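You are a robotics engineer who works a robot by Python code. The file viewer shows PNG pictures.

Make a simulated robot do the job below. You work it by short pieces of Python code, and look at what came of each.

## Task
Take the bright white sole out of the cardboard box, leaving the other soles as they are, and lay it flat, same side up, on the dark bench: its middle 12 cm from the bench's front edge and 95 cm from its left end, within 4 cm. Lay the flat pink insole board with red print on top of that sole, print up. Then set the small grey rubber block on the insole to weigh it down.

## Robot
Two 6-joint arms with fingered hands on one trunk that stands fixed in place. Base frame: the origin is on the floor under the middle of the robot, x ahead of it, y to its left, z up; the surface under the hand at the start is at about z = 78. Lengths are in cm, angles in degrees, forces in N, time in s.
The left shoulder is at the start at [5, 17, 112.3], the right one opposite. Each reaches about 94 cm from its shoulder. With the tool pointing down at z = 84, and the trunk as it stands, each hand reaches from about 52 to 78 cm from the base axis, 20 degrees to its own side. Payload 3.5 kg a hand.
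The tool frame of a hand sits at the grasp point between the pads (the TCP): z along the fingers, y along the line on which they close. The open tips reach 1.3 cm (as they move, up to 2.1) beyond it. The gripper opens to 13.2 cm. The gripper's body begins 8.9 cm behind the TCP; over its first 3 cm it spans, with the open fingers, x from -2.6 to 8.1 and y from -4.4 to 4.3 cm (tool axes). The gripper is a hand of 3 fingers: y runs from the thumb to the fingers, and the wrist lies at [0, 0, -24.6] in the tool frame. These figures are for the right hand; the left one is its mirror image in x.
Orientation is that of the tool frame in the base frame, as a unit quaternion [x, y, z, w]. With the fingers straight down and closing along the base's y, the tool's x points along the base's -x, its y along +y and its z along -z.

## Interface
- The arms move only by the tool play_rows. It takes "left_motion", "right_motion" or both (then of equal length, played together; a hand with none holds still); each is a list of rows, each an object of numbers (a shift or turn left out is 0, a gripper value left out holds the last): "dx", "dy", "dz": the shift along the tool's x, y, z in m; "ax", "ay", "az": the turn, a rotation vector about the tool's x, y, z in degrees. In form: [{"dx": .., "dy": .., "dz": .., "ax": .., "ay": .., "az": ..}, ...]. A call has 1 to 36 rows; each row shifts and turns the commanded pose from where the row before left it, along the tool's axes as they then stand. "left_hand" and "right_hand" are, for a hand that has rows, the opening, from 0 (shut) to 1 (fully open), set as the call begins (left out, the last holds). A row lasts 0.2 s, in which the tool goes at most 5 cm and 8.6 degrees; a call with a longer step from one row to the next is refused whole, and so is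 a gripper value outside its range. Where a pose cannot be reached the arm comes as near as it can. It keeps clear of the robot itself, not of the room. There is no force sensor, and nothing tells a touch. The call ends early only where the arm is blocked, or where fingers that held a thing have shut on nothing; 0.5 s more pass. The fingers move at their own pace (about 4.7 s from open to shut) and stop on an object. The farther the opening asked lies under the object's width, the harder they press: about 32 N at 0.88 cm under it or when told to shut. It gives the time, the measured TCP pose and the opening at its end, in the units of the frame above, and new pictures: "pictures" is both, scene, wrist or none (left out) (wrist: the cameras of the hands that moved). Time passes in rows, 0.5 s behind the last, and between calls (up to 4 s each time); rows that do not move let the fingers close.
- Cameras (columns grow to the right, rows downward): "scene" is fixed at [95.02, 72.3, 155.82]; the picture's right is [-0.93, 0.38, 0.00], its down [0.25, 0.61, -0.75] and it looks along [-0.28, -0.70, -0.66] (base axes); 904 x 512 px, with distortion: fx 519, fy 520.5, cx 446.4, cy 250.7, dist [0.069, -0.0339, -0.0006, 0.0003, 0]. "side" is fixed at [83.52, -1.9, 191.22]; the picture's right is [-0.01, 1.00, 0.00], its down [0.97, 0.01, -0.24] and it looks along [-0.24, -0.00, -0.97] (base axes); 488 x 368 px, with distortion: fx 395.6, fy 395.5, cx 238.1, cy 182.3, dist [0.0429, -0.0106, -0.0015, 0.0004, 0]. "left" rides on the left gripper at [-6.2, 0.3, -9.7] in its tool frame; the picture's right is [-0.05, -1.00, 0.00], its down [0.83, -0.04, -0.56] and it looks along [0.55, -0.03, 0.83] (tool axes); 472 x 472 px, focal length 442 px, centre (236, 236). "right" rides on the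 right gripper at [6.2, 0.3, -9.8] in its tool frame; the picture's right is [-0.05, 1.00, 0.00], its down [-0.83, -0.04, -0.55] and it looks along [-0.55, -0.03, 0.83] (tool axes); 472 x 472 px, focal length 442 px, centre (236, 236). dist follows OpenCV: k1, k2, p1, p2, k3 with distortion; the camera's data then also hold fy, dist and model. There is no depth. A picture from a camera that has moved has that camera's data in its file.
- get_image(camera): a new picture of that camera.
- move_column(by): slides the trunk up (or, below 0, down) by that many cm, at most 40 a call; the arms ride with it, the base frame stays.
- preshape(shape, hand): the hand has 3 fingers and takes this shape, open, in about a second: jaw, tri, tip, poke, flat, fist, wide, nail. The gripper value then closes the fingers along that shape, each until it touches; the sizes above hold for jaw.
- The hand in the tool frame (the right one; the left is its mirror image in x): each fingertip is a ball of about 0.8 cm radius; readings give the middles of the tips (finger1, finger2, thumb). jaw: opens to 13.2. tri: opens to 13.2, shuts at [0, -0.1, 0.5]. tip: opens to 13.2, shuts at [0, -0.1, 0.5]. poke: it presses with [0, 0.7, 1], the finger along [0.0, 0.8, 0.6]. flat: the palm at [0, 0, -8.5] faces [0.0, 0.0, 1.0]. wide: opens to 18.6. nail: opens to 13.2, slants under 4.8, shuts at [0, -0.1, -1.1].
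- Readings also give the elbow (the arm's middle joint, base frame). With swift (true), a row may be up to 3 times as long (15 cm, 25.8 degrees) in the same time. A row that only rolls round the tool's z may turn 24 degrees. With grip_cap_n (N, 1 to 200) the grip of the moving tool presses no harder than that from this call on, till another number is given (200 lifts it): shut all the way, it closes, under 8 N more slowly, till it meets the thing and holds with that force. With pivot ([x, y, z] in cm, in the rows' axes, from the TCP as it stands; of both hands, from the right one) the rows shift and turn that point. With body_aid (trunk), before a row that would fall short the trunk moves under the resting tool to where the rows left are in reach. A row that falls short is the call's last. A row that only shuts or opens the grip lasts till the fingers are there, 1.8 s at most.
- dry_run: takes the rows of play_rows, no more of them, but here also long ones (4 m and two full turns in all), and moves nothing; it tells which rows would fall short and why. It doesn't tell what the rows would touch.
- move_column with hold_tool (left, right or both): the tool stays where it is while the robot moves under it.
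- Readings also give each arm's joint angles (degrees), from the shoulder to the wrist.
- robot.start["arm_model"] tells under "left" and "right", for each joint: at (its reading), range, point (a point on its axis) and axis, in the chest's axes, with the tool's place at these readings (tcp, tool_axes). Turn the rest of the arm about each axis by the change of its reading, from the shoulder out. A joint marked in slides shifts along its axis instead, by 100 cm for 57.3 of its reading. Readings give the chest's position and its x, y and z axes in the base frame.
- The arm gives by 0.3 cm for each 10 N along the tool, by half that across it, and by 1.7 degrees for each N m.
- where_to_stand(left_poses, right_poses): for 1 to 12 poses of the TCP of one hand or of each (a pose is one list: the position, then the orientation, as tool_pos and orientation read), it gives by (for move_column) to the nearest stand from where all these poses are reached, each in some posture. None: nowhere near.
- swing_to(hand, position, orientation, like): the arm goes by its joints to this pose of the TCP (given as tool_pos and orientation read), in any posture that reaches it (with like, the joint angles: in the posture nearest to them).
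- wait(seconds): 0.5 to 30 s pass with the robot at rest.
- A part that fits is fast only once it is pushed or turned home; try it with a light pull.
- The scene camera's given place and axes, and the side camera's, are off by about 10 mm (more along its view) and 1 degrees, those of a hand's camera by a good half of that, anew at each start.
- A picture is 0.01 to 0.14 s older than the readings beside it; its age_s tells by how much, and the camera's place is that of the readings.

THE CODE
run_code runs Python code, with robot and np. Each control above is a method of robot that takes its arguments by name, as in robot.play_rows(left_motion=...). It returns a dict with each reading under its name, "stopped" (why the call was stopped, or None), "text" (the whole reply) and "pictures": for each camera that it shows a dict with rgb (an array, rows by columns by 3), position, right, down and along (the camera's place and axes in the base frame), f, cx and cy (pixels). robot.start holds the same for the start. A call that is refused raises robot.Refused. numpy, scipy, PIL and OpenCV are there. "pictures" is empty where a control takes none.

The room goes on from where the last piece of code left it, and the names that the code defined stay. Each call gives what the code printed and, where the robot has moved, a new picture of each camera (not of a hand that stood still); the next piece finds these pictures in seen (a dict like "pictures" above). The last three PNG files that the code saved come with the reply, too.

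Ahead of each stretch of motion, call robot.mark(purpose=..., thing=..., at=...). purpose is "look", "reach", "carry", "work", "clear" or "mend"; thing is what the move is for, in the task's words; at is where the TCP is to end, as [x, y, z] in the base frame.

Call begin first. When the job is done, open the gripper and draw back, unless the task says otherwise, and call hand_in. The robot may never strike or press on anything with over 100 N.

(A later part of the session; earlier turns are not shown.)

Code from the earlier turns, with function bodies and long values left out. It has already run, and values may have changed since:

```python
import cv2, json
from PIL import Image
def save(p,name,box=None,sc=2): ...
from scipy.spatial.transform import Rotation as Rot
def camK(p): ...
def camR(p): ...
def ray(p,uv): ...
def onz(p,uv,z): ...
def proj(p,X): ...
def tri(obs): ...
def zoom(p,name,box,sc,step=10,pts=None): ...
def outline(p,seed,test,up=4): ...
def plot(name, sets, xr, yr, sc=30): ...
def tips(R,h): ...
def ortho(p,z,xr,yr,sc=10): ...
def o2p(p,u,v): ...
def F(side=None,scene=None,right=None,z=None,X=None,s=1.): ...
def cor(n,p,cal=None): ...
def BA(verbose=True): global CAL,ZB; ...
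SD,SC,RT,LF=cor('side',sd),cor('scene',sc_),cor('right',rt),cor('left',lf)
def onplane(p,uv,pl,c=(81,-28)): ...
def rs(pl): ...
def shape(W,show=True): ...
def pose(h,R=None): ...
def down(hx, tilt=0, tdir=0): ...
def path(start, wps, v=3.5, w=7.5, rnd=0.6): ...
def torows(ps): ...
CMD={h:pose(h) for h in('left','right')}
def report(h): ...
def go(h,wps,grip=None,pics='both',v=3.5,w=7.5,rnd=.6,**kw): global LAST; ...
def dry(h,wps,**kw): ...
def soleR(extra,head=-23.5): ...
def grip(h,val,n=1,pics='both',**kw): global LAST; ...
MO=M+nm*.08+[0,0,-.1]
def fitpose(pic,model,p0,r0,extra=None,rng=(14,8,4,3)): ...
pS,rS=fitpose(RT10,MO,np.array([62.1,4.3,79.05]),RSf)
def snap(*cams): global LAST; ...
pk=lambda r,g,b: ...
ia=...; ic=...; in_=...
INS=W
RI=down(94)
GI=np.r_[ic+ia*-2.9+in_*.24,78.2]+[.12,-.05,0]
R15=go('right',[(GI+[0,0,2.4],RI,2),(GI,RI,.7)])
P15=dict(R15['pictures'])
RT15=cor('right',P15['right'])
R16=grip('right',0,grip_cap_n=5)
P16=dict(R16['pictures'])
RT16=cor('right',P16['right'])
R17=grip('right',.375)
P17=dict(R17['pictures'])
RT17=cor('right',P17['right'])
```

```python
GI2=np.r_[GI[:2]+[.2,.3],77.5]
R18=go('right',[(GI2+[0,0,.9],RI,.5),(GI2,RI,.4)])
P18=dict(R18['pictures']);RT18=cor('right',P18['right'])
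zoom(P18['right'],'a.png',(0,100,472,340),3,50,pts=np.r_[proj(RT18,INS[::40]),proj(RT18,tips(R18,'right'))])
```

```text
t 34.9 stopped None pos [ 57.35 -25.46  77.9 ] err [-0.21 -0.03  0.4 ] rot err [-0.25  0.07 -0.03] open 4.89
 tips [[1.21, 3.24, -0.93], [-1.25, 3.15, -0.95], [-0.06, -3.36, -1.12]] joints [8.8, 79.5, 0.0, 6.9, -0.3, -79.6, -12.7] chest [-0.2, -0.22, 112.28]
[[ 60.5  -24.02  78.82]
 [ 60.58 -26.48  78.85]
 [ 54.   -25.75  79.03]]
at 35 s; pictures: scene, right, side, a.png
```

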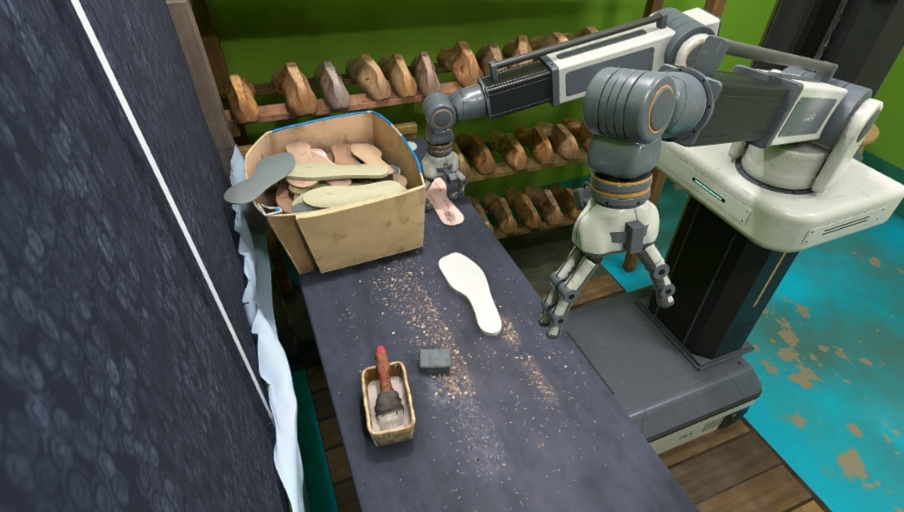

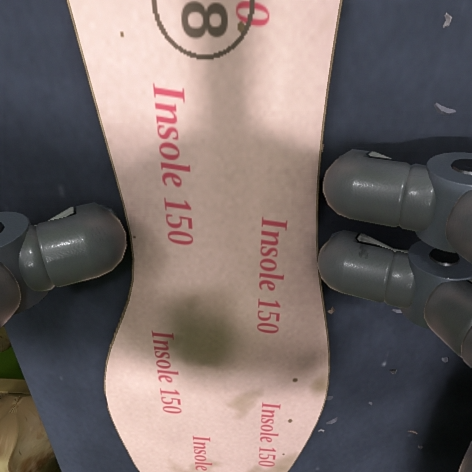

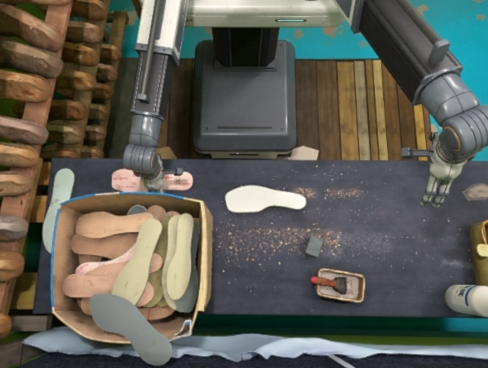

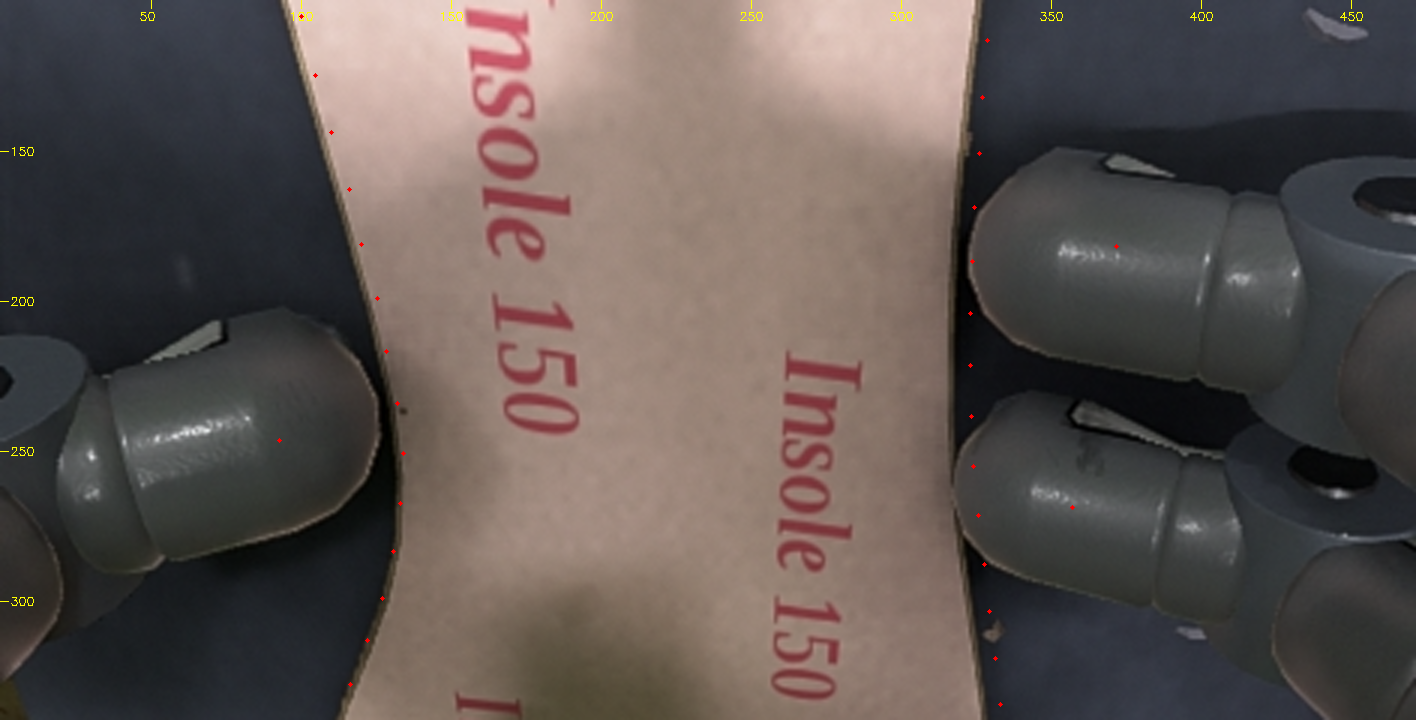

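```python
R19=grip('right',0,grip_cap_n=5)
P19=dict(R19['pictures']);RT19=cor('right',P19['right'])
zoom(P19['right'],'a.png',(0,100,472,340),3,50,pts=np.r_[proj(RT19,INS[::40]),proj(RT19,tips(R19,'right'))])
zoom(P19['scene'],'b.png',(400,150,490,240),10,pts=proj(SC,tips(R19,'right')))
```

```text
t 35.8 stopped None pos [ 57.45 -25.52  77.85] err [-0.11 -0.09  0.35] rot err [-0.33  0.15 -0.11] open 4.64
 tips [[1.18, 2.87, -1.14], [-1.23, 3.02, -1.05], [-0.06, -3.36, -1.12]] joints [8.8, 79.5, 0.0, 7.0, -0.3, -79.7, -12.6] chest [-0.18, -0.23, 112.26]
[[ 60.24 -24.14  78.97]
 [ 60.55 -26.54  78.9 ]
 [ 54.1  -25.8   78.98]]
at 36 s; pictures: scene, side, a.png, b.png
```

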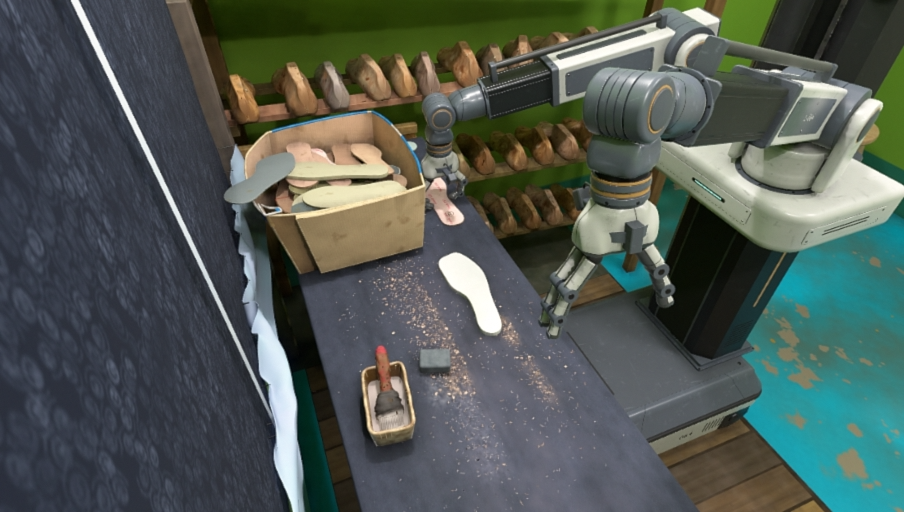

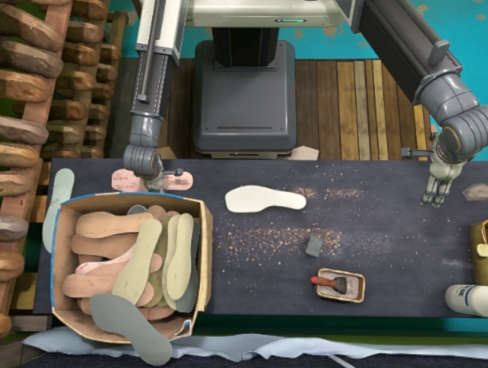

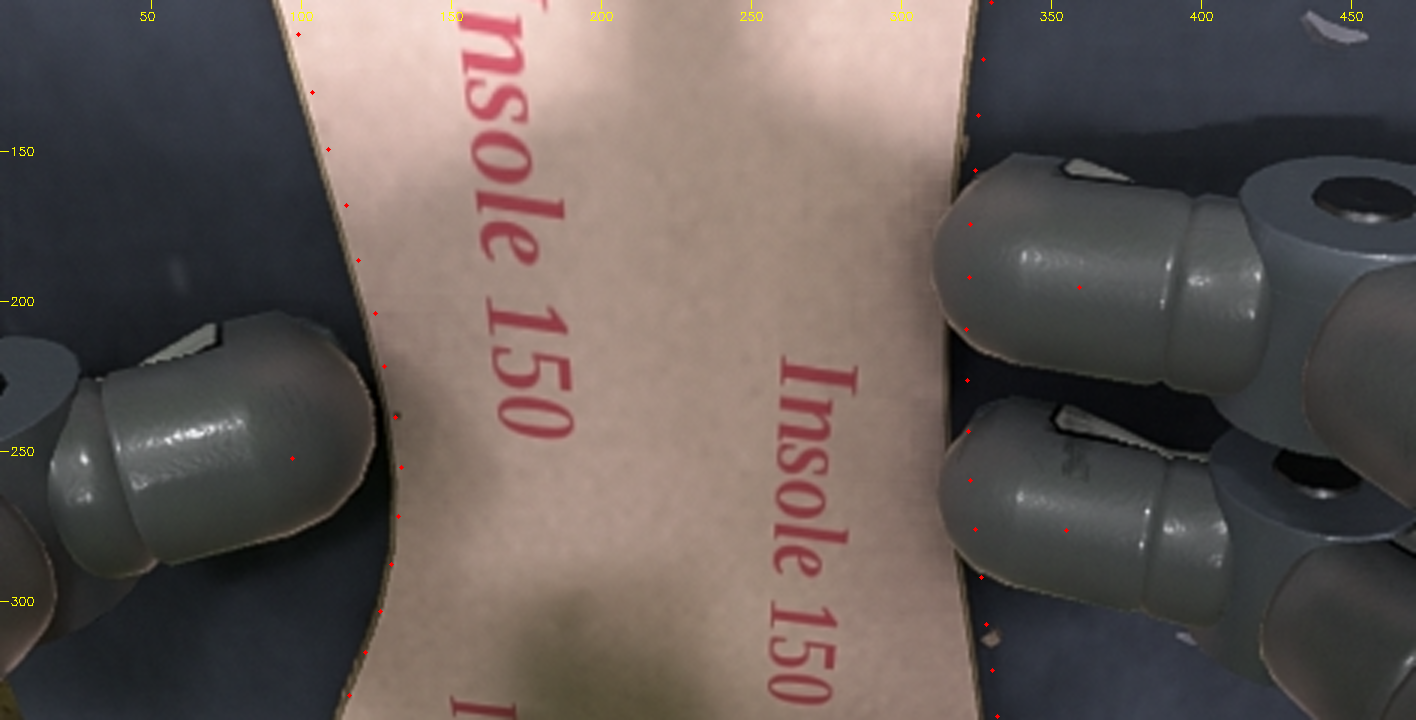

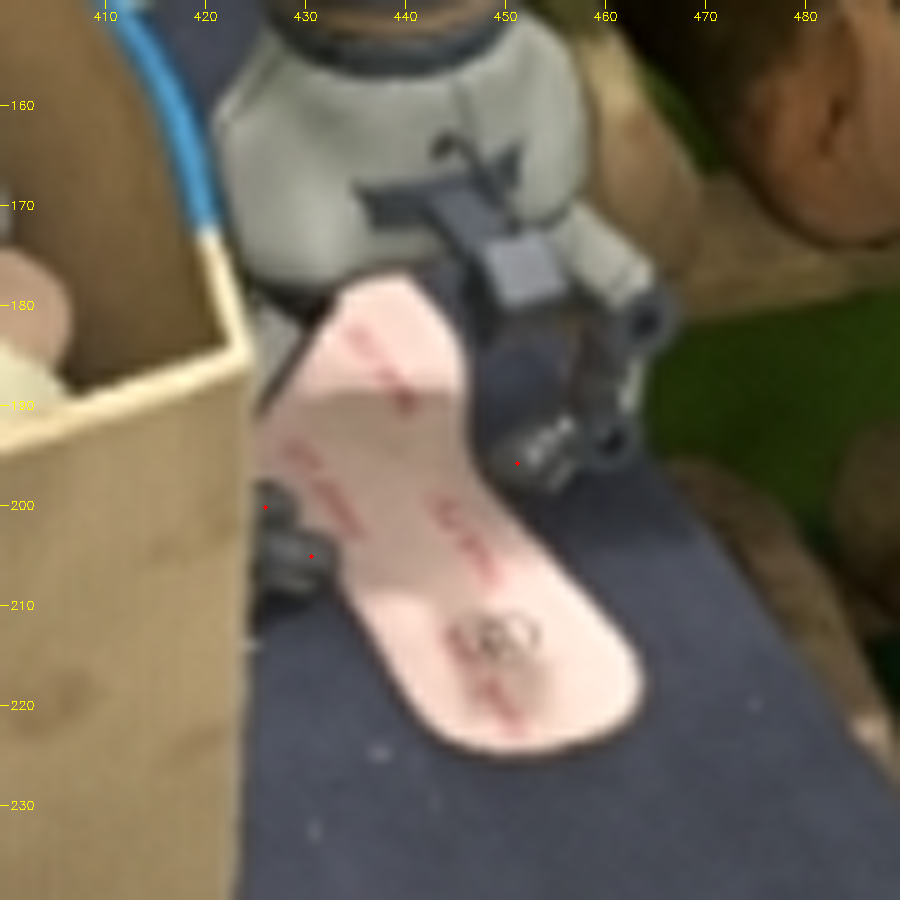

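```python
GI3=GI2+[0,0,.18]
rows=torows([CMD['right'],(GI2+[0,0,.09],RI),(GI3,RI)])+[{'dx':0.}]*2
LAST=R20=robot.play_rows(right_motion=rows,right_hand=0.,grip_cap_n=9,pictures='both');CMD['right']=(GI3,RI);report('right')
P20=dict(R20['pictures']);RT20=cor('right',P20['right'])
zoom(P20['right'],'a.png',(0,100,472,340),3,50,pts=np.r_[proj(RT20,INS[::40]),proj(RT20,tips(R20,'right'))])
zoom(P20['scene'],'b.png',(400,150,490,240),10,pts=proj(SC,tips(R20,'right')))
```

```text
t 36.7 stopped None pos [ 57.42 -25.51  77.9 ] err [-0.14 -0.08  0.22] rot err [-0.25  0.07 -0.11] open 4.65
 tips [[1.18, 2.87, -1.14], [-1.23, 3.02, -1.05], [-0.06, -3.36, -1.12]] joints [8.8, 79.5, 0.0, 6.9, -0.3, -79.7, -12.7] chest [-0.15, -0.25, 112.26]
[[ 60.2  -24.13  79.03]
 [ 60.52 -26.53  78.95]
 [ 54.07 -25.79  79.03]]
at 37 s; pictures: scene, side, a.png, b.png
```

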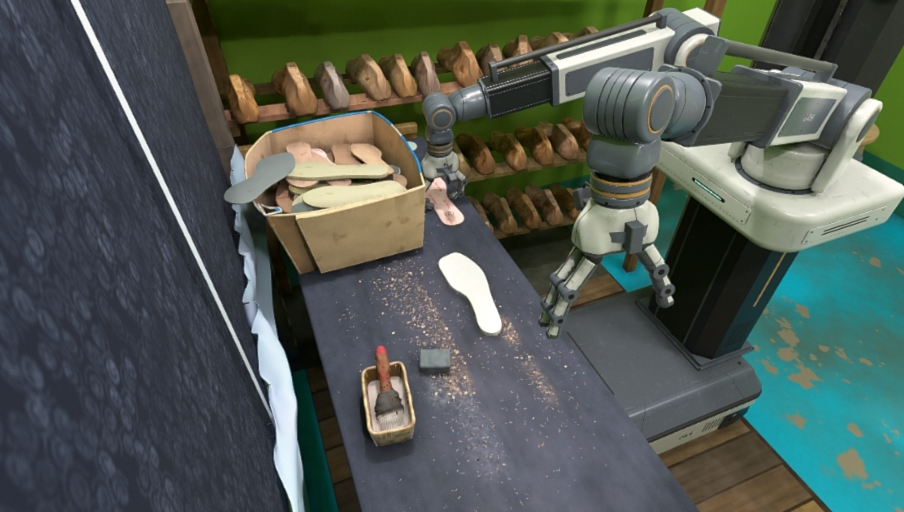

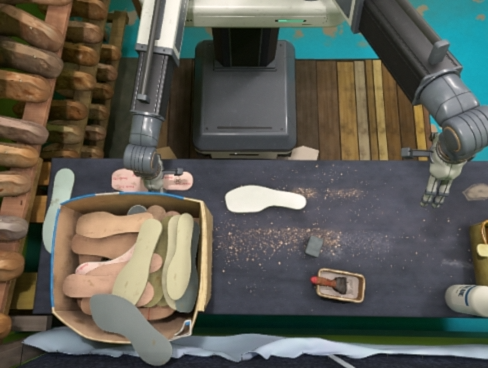

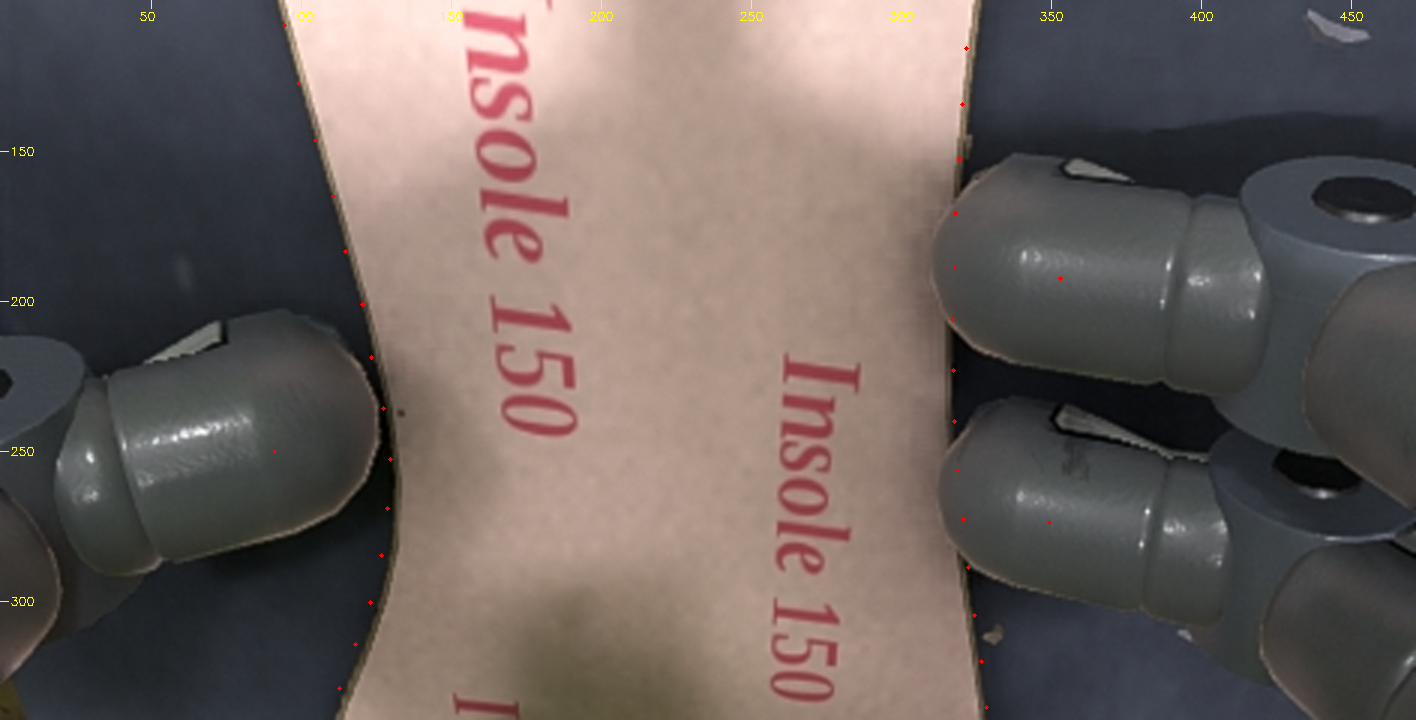

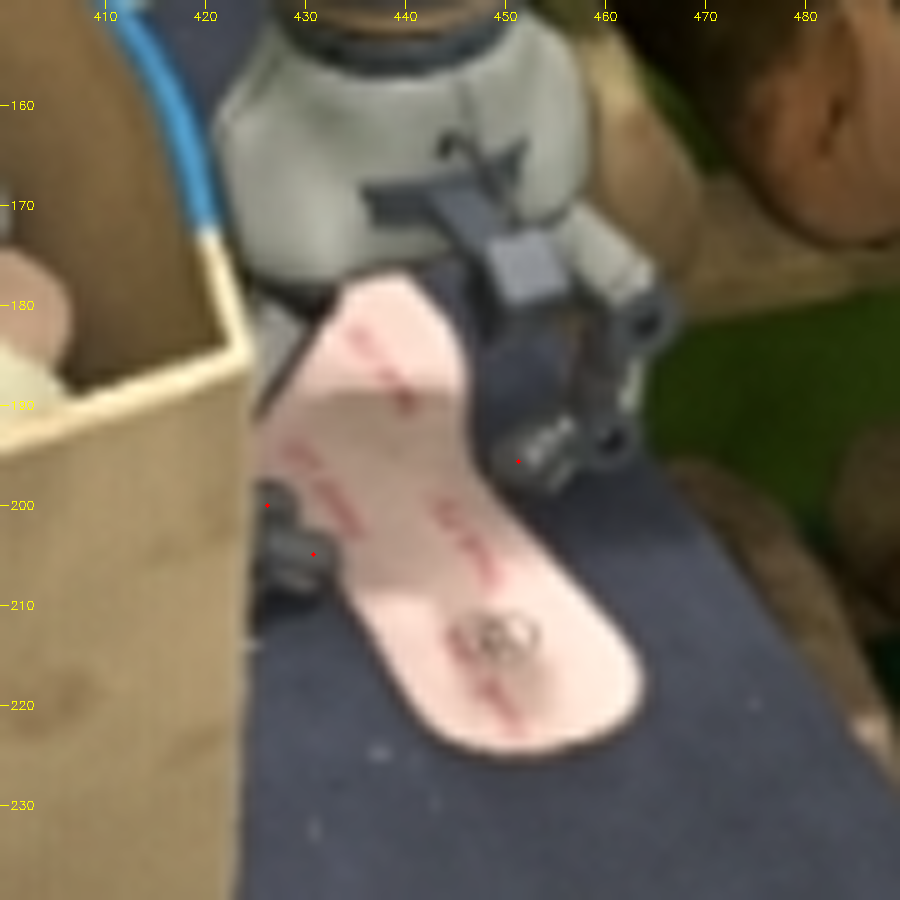

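```python
robot.mark(purpose='carry',thing='the flat pink insole board',at=[62.4,7.3,79])
R21=go('right',[(GI3+[0,0,.8],RI,.4),(GI3+[0,0,3.2],RI,.8)])
P21=dict(R21['pictures']);RT21=cor('right',P21['right'])
zoom(P21['scene'],'b.png',(400,150,490,240),10,pts=proj(SC,tips(R21,'right')))
```

```text
t 38.3 stopped None pos [ 57.36 -25.48  80.85] err [-0.2  -0.05 -0.03] rot err [-0.25  0.07 -0.11] open 4.62
 tips [[1.18, 2.87, -1.14], [-1.21, 2.99, -0.99], [-0.06, -3.36, -1.12]] joints [8.9, 82.7, 0.0, 6.6, -0.3, -82.9, -12.7] chest [-0.07, -0.21, 112.16]
[[ 60.14 -24.1   81.98]
 [ 60.43 -26.48  81.84]
 [ 54.01 -25.76  81.98]]
at 38 s; pictures: scene, right, side, b.png
```

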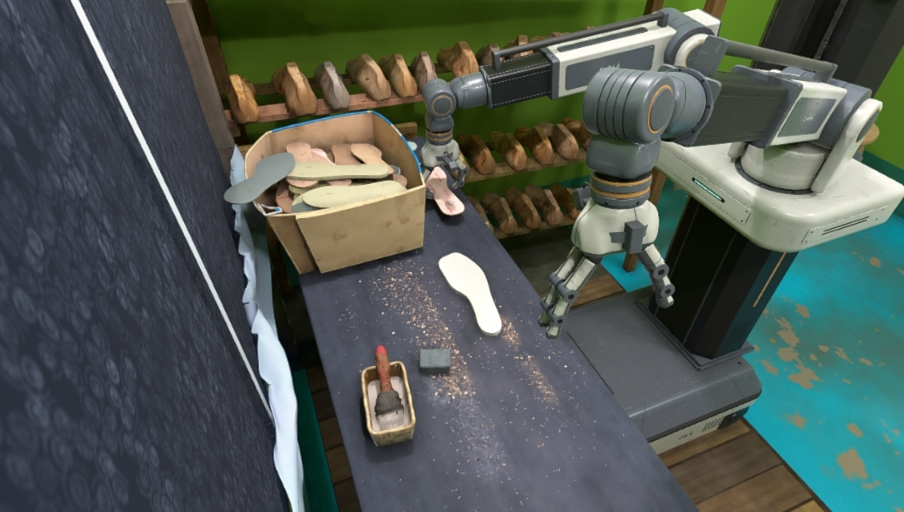

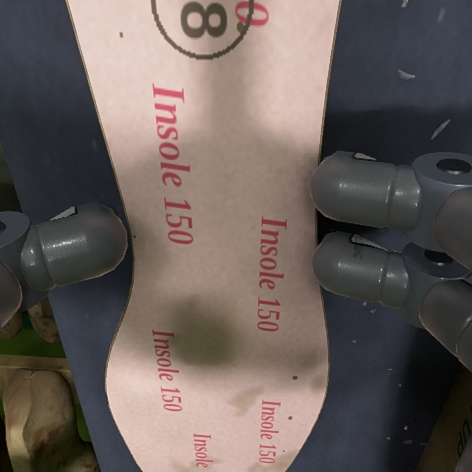

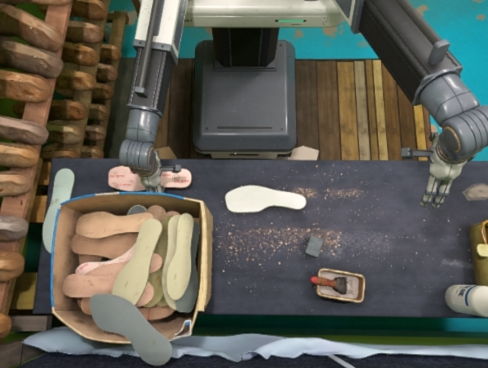

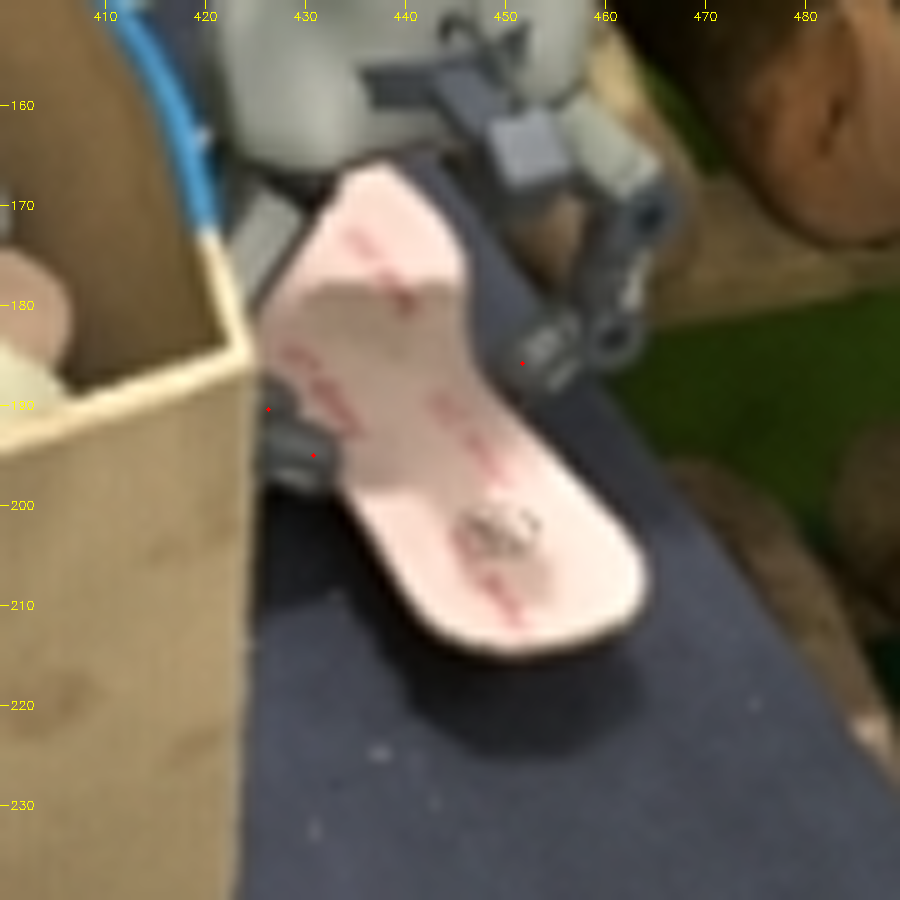

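```python
SOLE=(np.r_[pS[:2],78.9]+Rot.from_euler('z',-89.8,degrees=True).apply(MO))
IM=INS[::10,:2]-ic
def rast(Pn):
    m=np.zeros((300,600),np.uint8);cv2.fillPoly(m,[np.round((Pn[:,:2]-[55,-10])[:,::-1]*20).astype(np.int32)],1);return m
ms=rast(SOLE);best=[]
for th in np.arange(-4,4.1,.5):
    c,s=np.cos(np.radians(th)),np.sin(np.radians(th));Q=IM@np.array([[c,s],[-s,c]])
    for dx in np.arange(-.5,.51,.1):
        for dy in np.arange(-.6,1,.2): best.append(((rast(Q+pS[:2]+[dx,dy])&ms).sum()/ms.sum(),th,dx,dy))
b=max(best);print(b)
off=np.r_[ic-[.08,0],0]-np.r_[57.40,-25.5,0]
rz=Rot.from_euler('z',b[1],degrees=True)
RI2=rz*RI
TI=np.r_[pS[:2]+b[2:],78.9]-rz.apply(off)+[.2,0,0]
print(TI)
robot.mark(purpose='carry',thing='the flat pink insole board',at=TI.round(1).tolist())
R22=go('right',[((57.6,-20,82.3),RI),((58,-9,82.6),RI),(TI+[0,-1.5,3],RI2),(TI+[0,0,1.4],RI2,1)],v=2.2,rnd=1.)
P22=dict(R22['pictures']);RT22=cor('right',P22['right']);P22.update(snap('side'))
zoom(P22['right'],'a.png',(0,0,472,472),2,50,pts=proj(RT22,SOLE[::3]))
zoom(P22['scene'],'b.png',(420,230,540,350),8,pts=proj(SC,SOLE[::4]))
zoom(P22['side'],'c.png',(210,160,330,230),8,pts=proj(SD,SOLE[::4]))
```

```text
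(np.float64(0.9362533492110747), np.float64(0.5), np.float64(-1.1102230246251565e-16), np.float64(0.6000000000000002))
[62.89  7.88 78.9 ]
t 42.8 stopped None pos [62.58  7.91 80.27] err [-0.31  0.03 -0.03] rot err [ 0.25 -0.07 -0.13] open 4.63
 tips [[1.18, 2.87, -1.14], [-1.18, 3.08, -0.97], [-0.06, -3.36, -1.12]] joints [-23.4, 83.2, 0.0, 12.2, 0.1, -83.2, 19.0] chest [-0.06, -0.17, 112.16]
[[65.35  9.3  81.42]
 [65.74  6.96 81.24]
 [59.23  7.59 81.38]]
taken
at 43 s; pictures: scene, right, side, a.png, b.png, c.png
```

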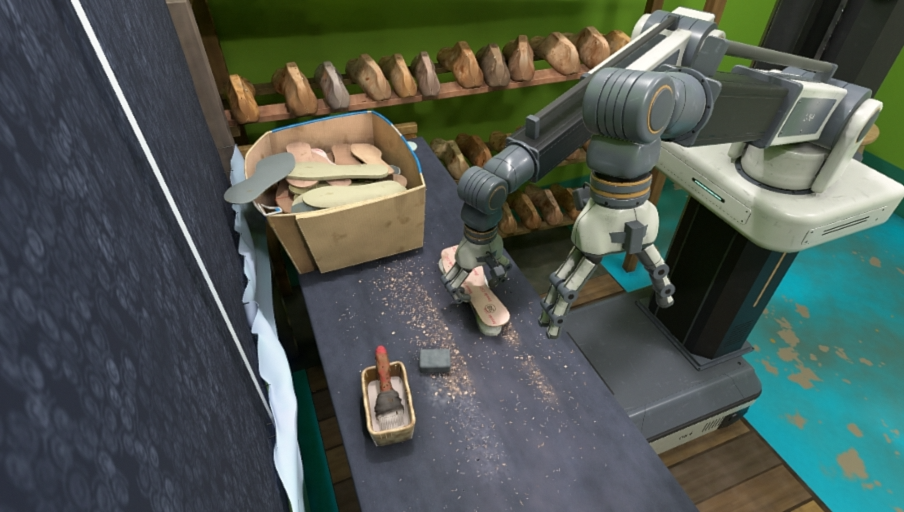

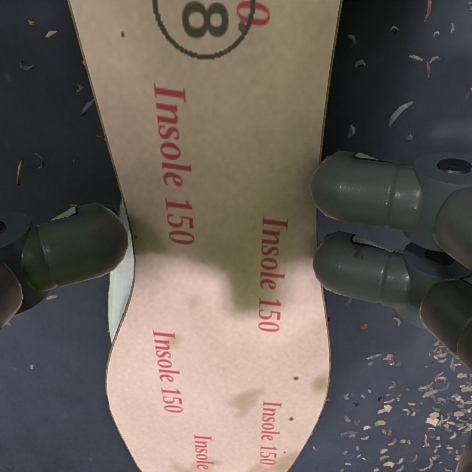

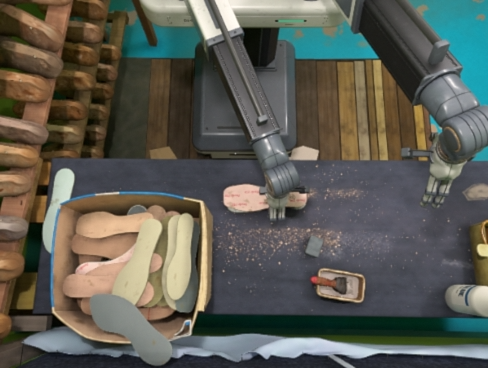

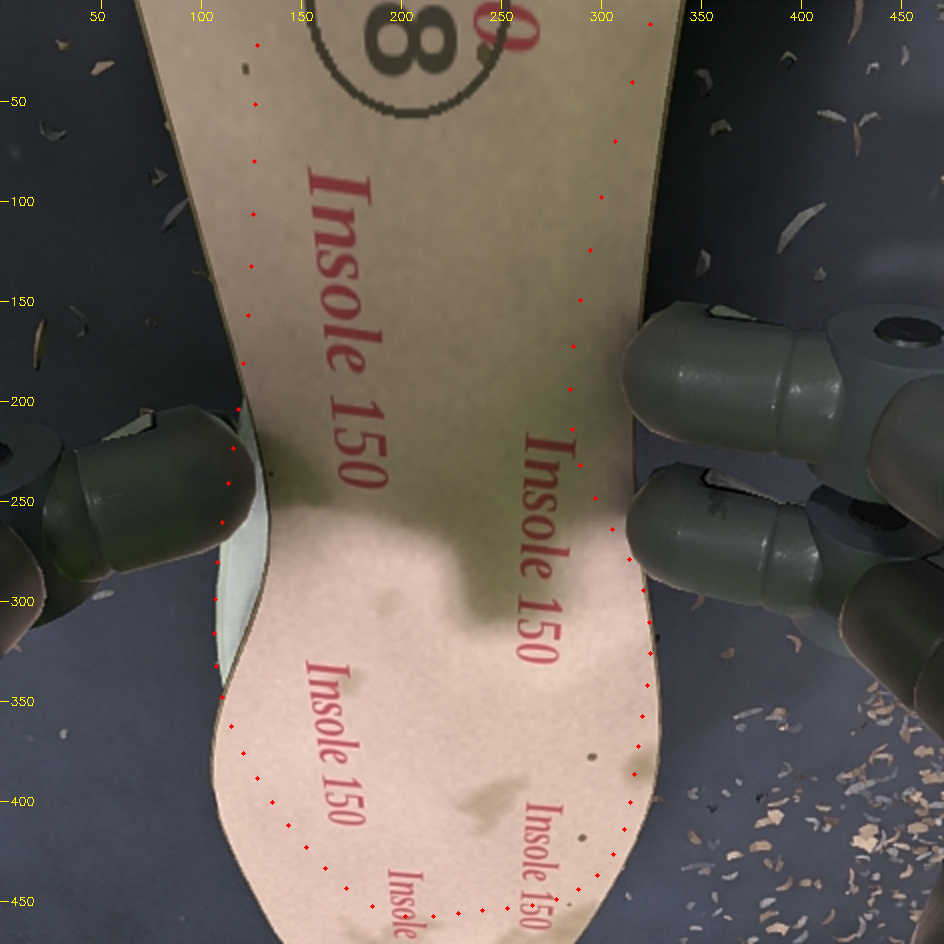

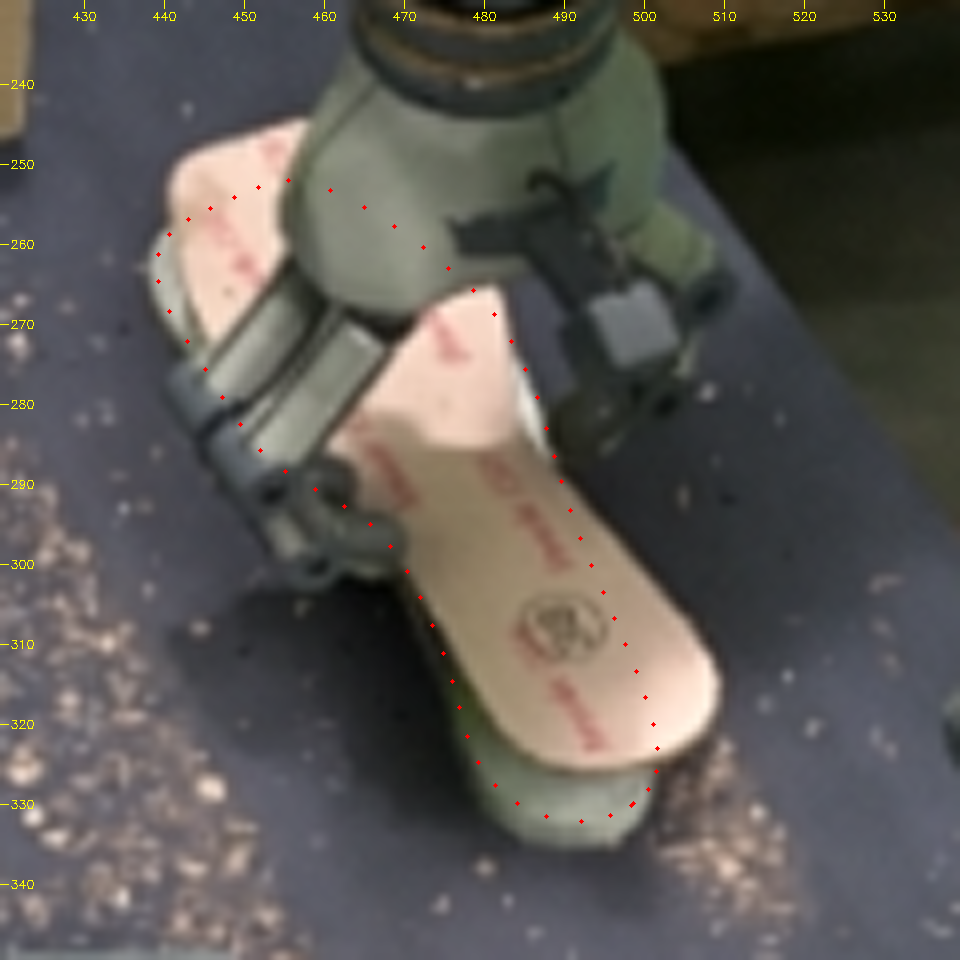

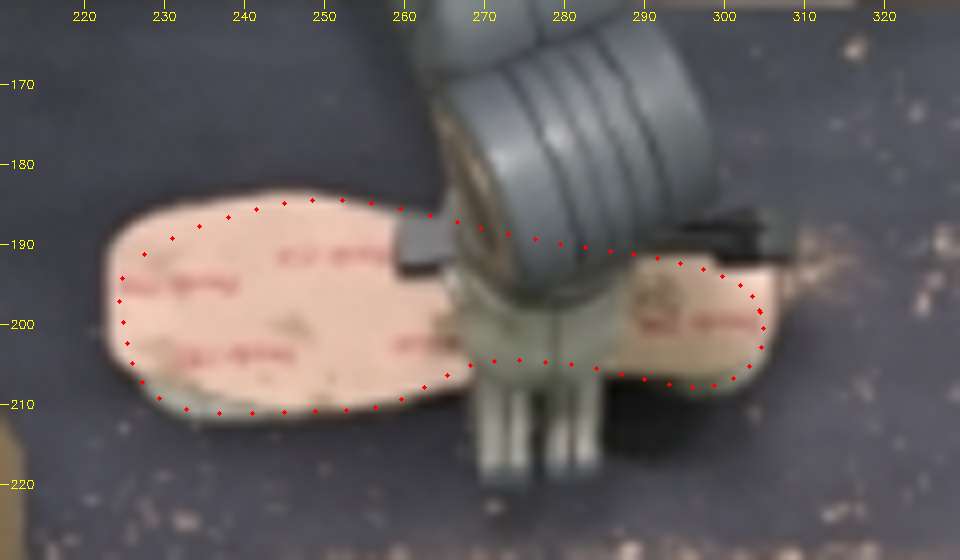

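```python
T2=TI+[.05,0,.05]
R23=go('right',[(T2,RI2)],v=.6,pics='wrist')
robot.mark(purpose='clear',thing='the flat pink insole board',at=[62.7,7.9,84])
R24=grip('right',.405,pics='wrist')
R25=go('right',[(T2+[-.1,0,1],RI2,.6),(T2+[-.2,0,5],RI2,2)])
P25=dict(R25['pictures']);RT25=cor('right',P25['right'])
Image.fromarray(np.hstack([R['pictures']['right']['rgb'] for R in (R23,R24)]).astype(np.uint8)).save('a.png')
zoom(P25['right'],'c.png',(0,0,472,472),2,50,pts=proj(RT25,SOLE[::3]))
zoom(P25['scene'],'b.png',(420,230,540,350),8)
```

```text
t 44.1 stopped None pos [62.73  7.78 79.05] err [-0.21 -0.1   0.1 ] rot err [-0.16 -0.17 -0.13] open 4.65
 tips [[1.18, 2.87, -1.14], [-1.25, 3.09, -1.19], [-0.06, -3.36, -1.12]] joints [-23.5, 82.1, 0.0, 12.4, -0.3, -82.2, 19.1] chest [-0.08, -0.17, 112.17]
[[65.5   9.18 80.19]
 [65.9   6.77 80.25]
 [59.38  7.47 80.16]]
t 45.4 stopped None pos [62.73  7.67 79.08] err [-0.21 -0.21  0.13] rot err [-0.17  0.32 -0.2 ] open 5.07
 tips [[1.16, 3.22, -0.99], [-1.24, 3.39, -0.83], [-0.05, -3.46, -0.97]] joints [-23.4, 82.2, 0.0, 12.5, -0.1, -82.7, 19.0] chest [-0.08, -0.17, 112.16]
[[65.86  9.07 80.05]
 [66.21  6.69 79.89]
 [59.29  7.36 80.07]]
t 47.6 stopped None pos [62.58  7.82 83.82] err [-0.16 -0.06 -0.13] rot err [-0.24 -0.09 -0.04] open 5.32
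 tips [[1.2, 3.53, -0.71], [-1.26, 3.5, -0.69], [-0.04, -3.63, -0.82]] joints [-23.6, 86.5, 0.0, 12.0, -0.2, -86.7, 19.2] chest [-0.06, -0.17, 112.17]
[[66.    9.29 84.53]
 [66.17  6.84 84.52]
 [58.96  7.5  84.64]]
at 48 s; pictures: scene, right, side, a.png, c.png, b.png
```

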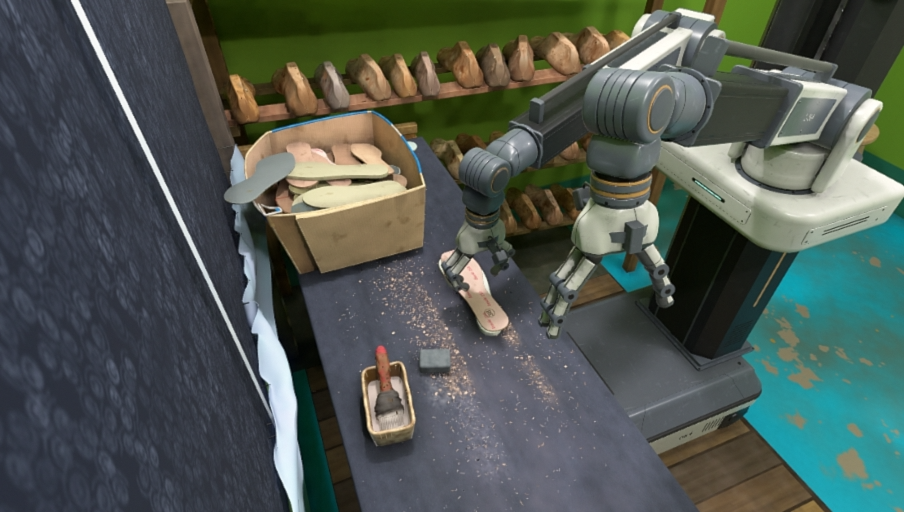

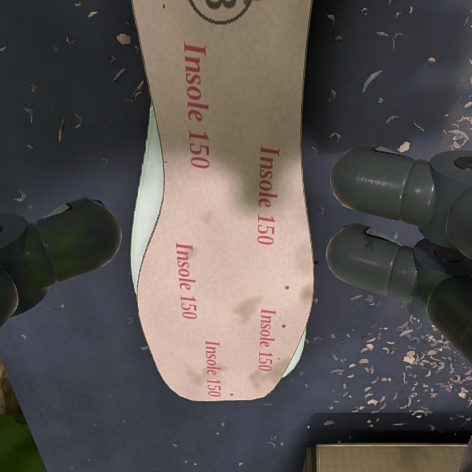

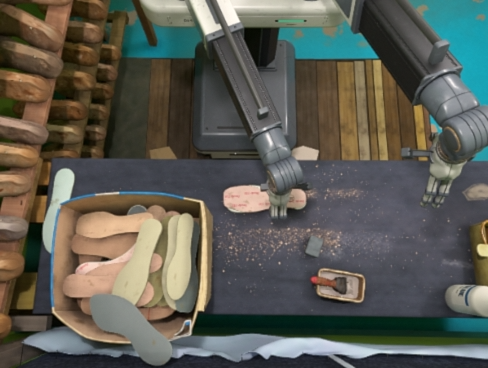

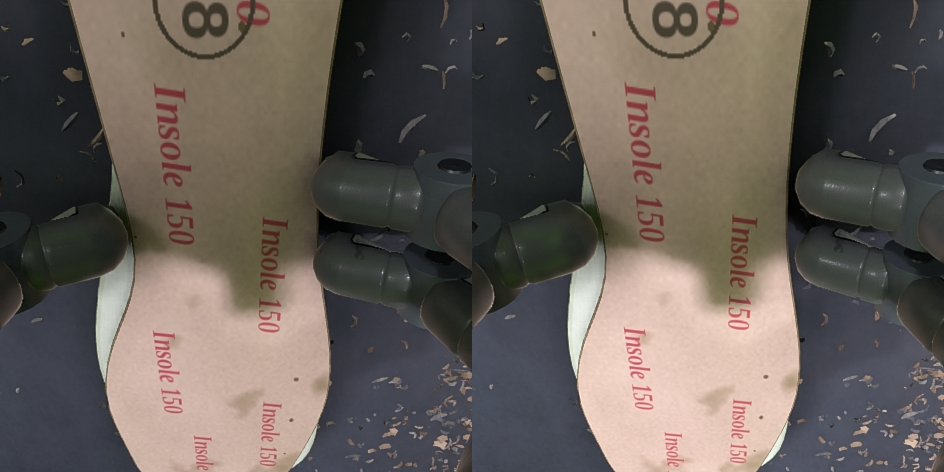

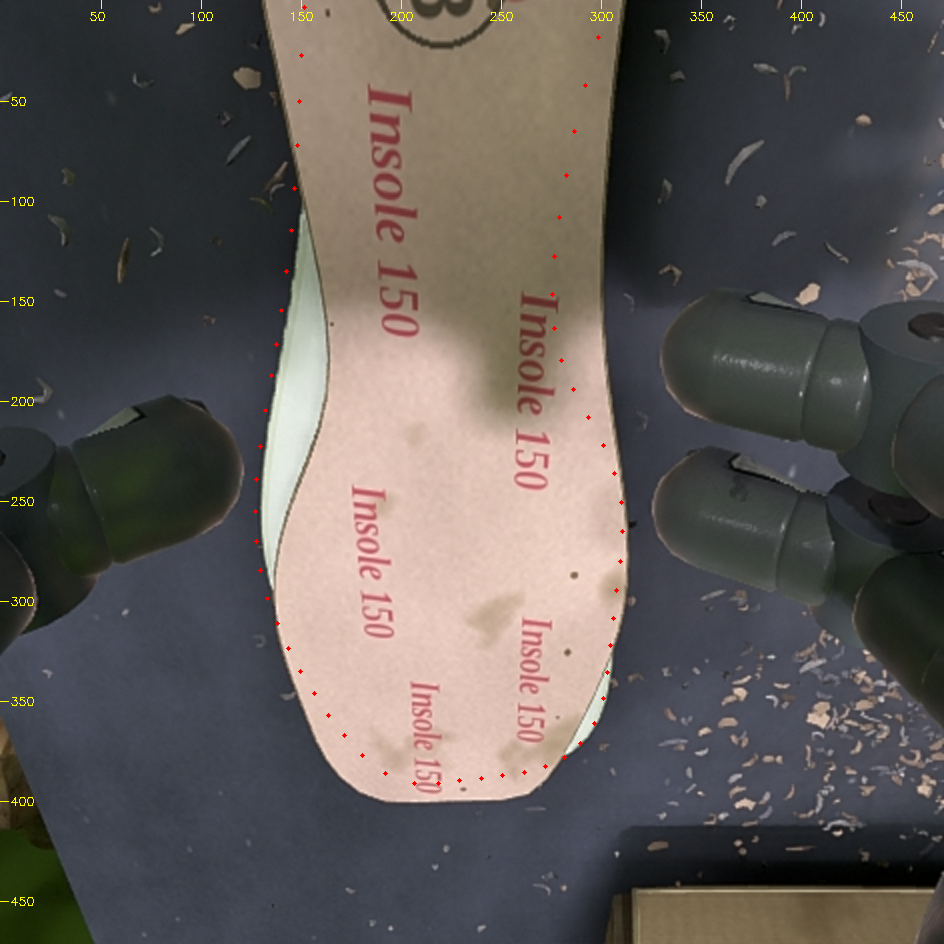

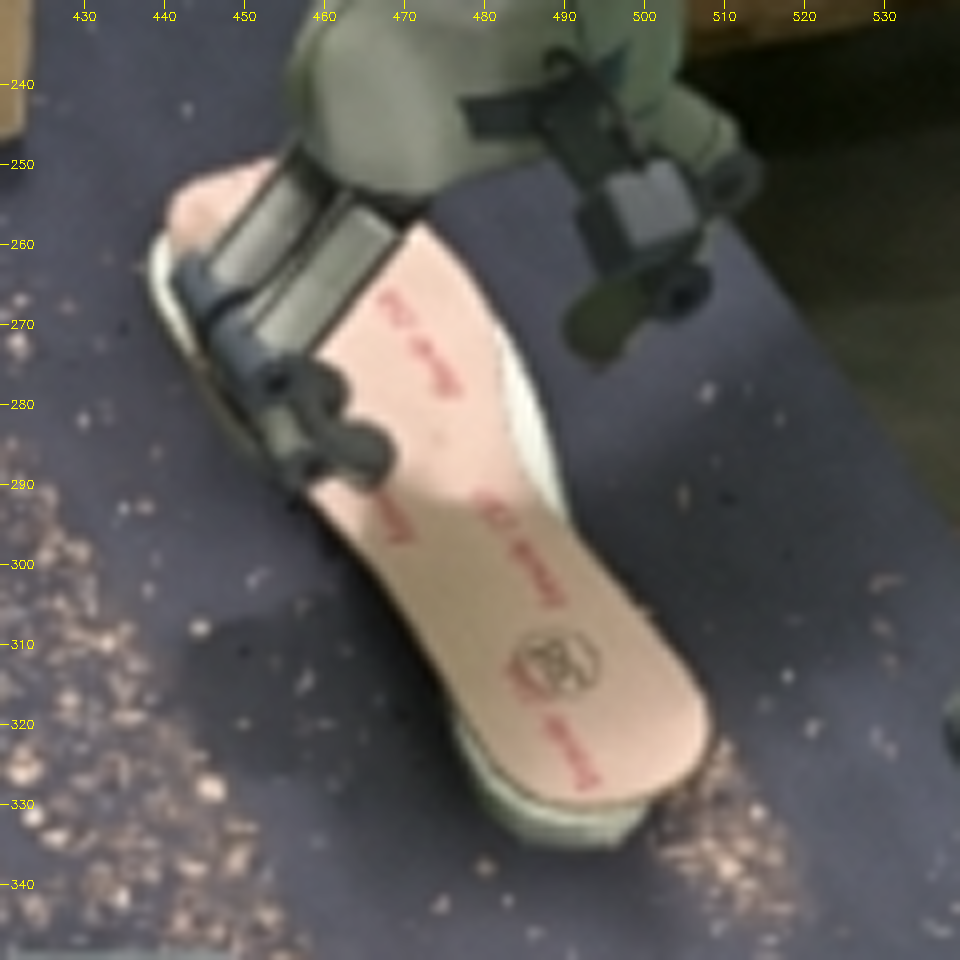

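```python
robot.mark(purpose='clear',thing='the flat pink insole board',at=[53,-22,103])
R26=go('right',[((57,2,97),down(94)),((53,-22,103),down(94))],grip=1,pics=None,grip_cap_n=200)
Pb=snap('side','scene')
Image.fromarray(np.hstack([ortho(cor(n,Pb[n]),80,(70,82),(13,25),50) for n in ('side','scene')])).save('c.png')
CMD['left']=pose('left',R26)
RB=down(69,5,0);GB=np.array([76.0,19.25,79.65])
wp=[((73,22,91),RB),(GB+RB.apply([0,0,-5]),RB,2.5)]
dry('left',wp+[(GB,RB)])
robot.mark(purpose='reach',thing='the small grey rubber block',at=GB.tolist())
R27=go('left',wp,grip=.62)
P27=dict(R27['pictures']);L27=cor('left',P27['left'])
BC=np.array([[77.69,16.5,80],[72.84,18.38,80],[74.22,21.98,80],[79.2,20.16,80]])
zoom(P27['left'],'a.png',(0,0,472,472),2,50,pts=np.r_[proj(L27,BC),proj(L27,tips(R27,'left'))])
```

```text
t 51.4 stopped None pos [ 52.75 -21.91 103.15] err [-0.25  0.09  0.15] rot err [-0.24 -0.09  0.46] open 13.08
 tips [[1.16, 7.45, 0.45], [-1.17, 7.4, 0.5], [-0.01, -7.49, 0.35]] joints [5.5, 107.8, 0.0, 4.9, -0.3, -107.9, -10.0] chest [-0.07, -0.2, 112.16]
[[ 60.09 -20.18 102.7 ]
 [ 60.22 -22.5  102.66]
 [ 45.28 -22.5  102.79]]
taken
15 rows: every row is in reach
left fingertips at the last pose, as now bent (base frame): [[82.4, 15.5, 79.9], [83.3, 17.7, 79.9], [69.0, 22.0, 78.7]]
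t 54.6 stopped None pos [75.53 19.43 84.47] err [-0.03  0.18 -0.16] rot err [ 0.27 -0.24 -0.21] open 8.01
 tips [[-1.21, 4.9, 0.49], [1.21, 4.98, 0.5], [0.02, -4.98, 0.45]] joints [2.1, 87.3, 0.0, 15.2, 0.1, -82.3, -23.3] chest [-0.06, -0.23, 112.16]
[[79.69 16.53 84.35]
 [80.63 18.76 84.43]
 [70.96 21.25 83.61]]
at 55 s; pictures: scene, right, left, side, c.png, a.png
```

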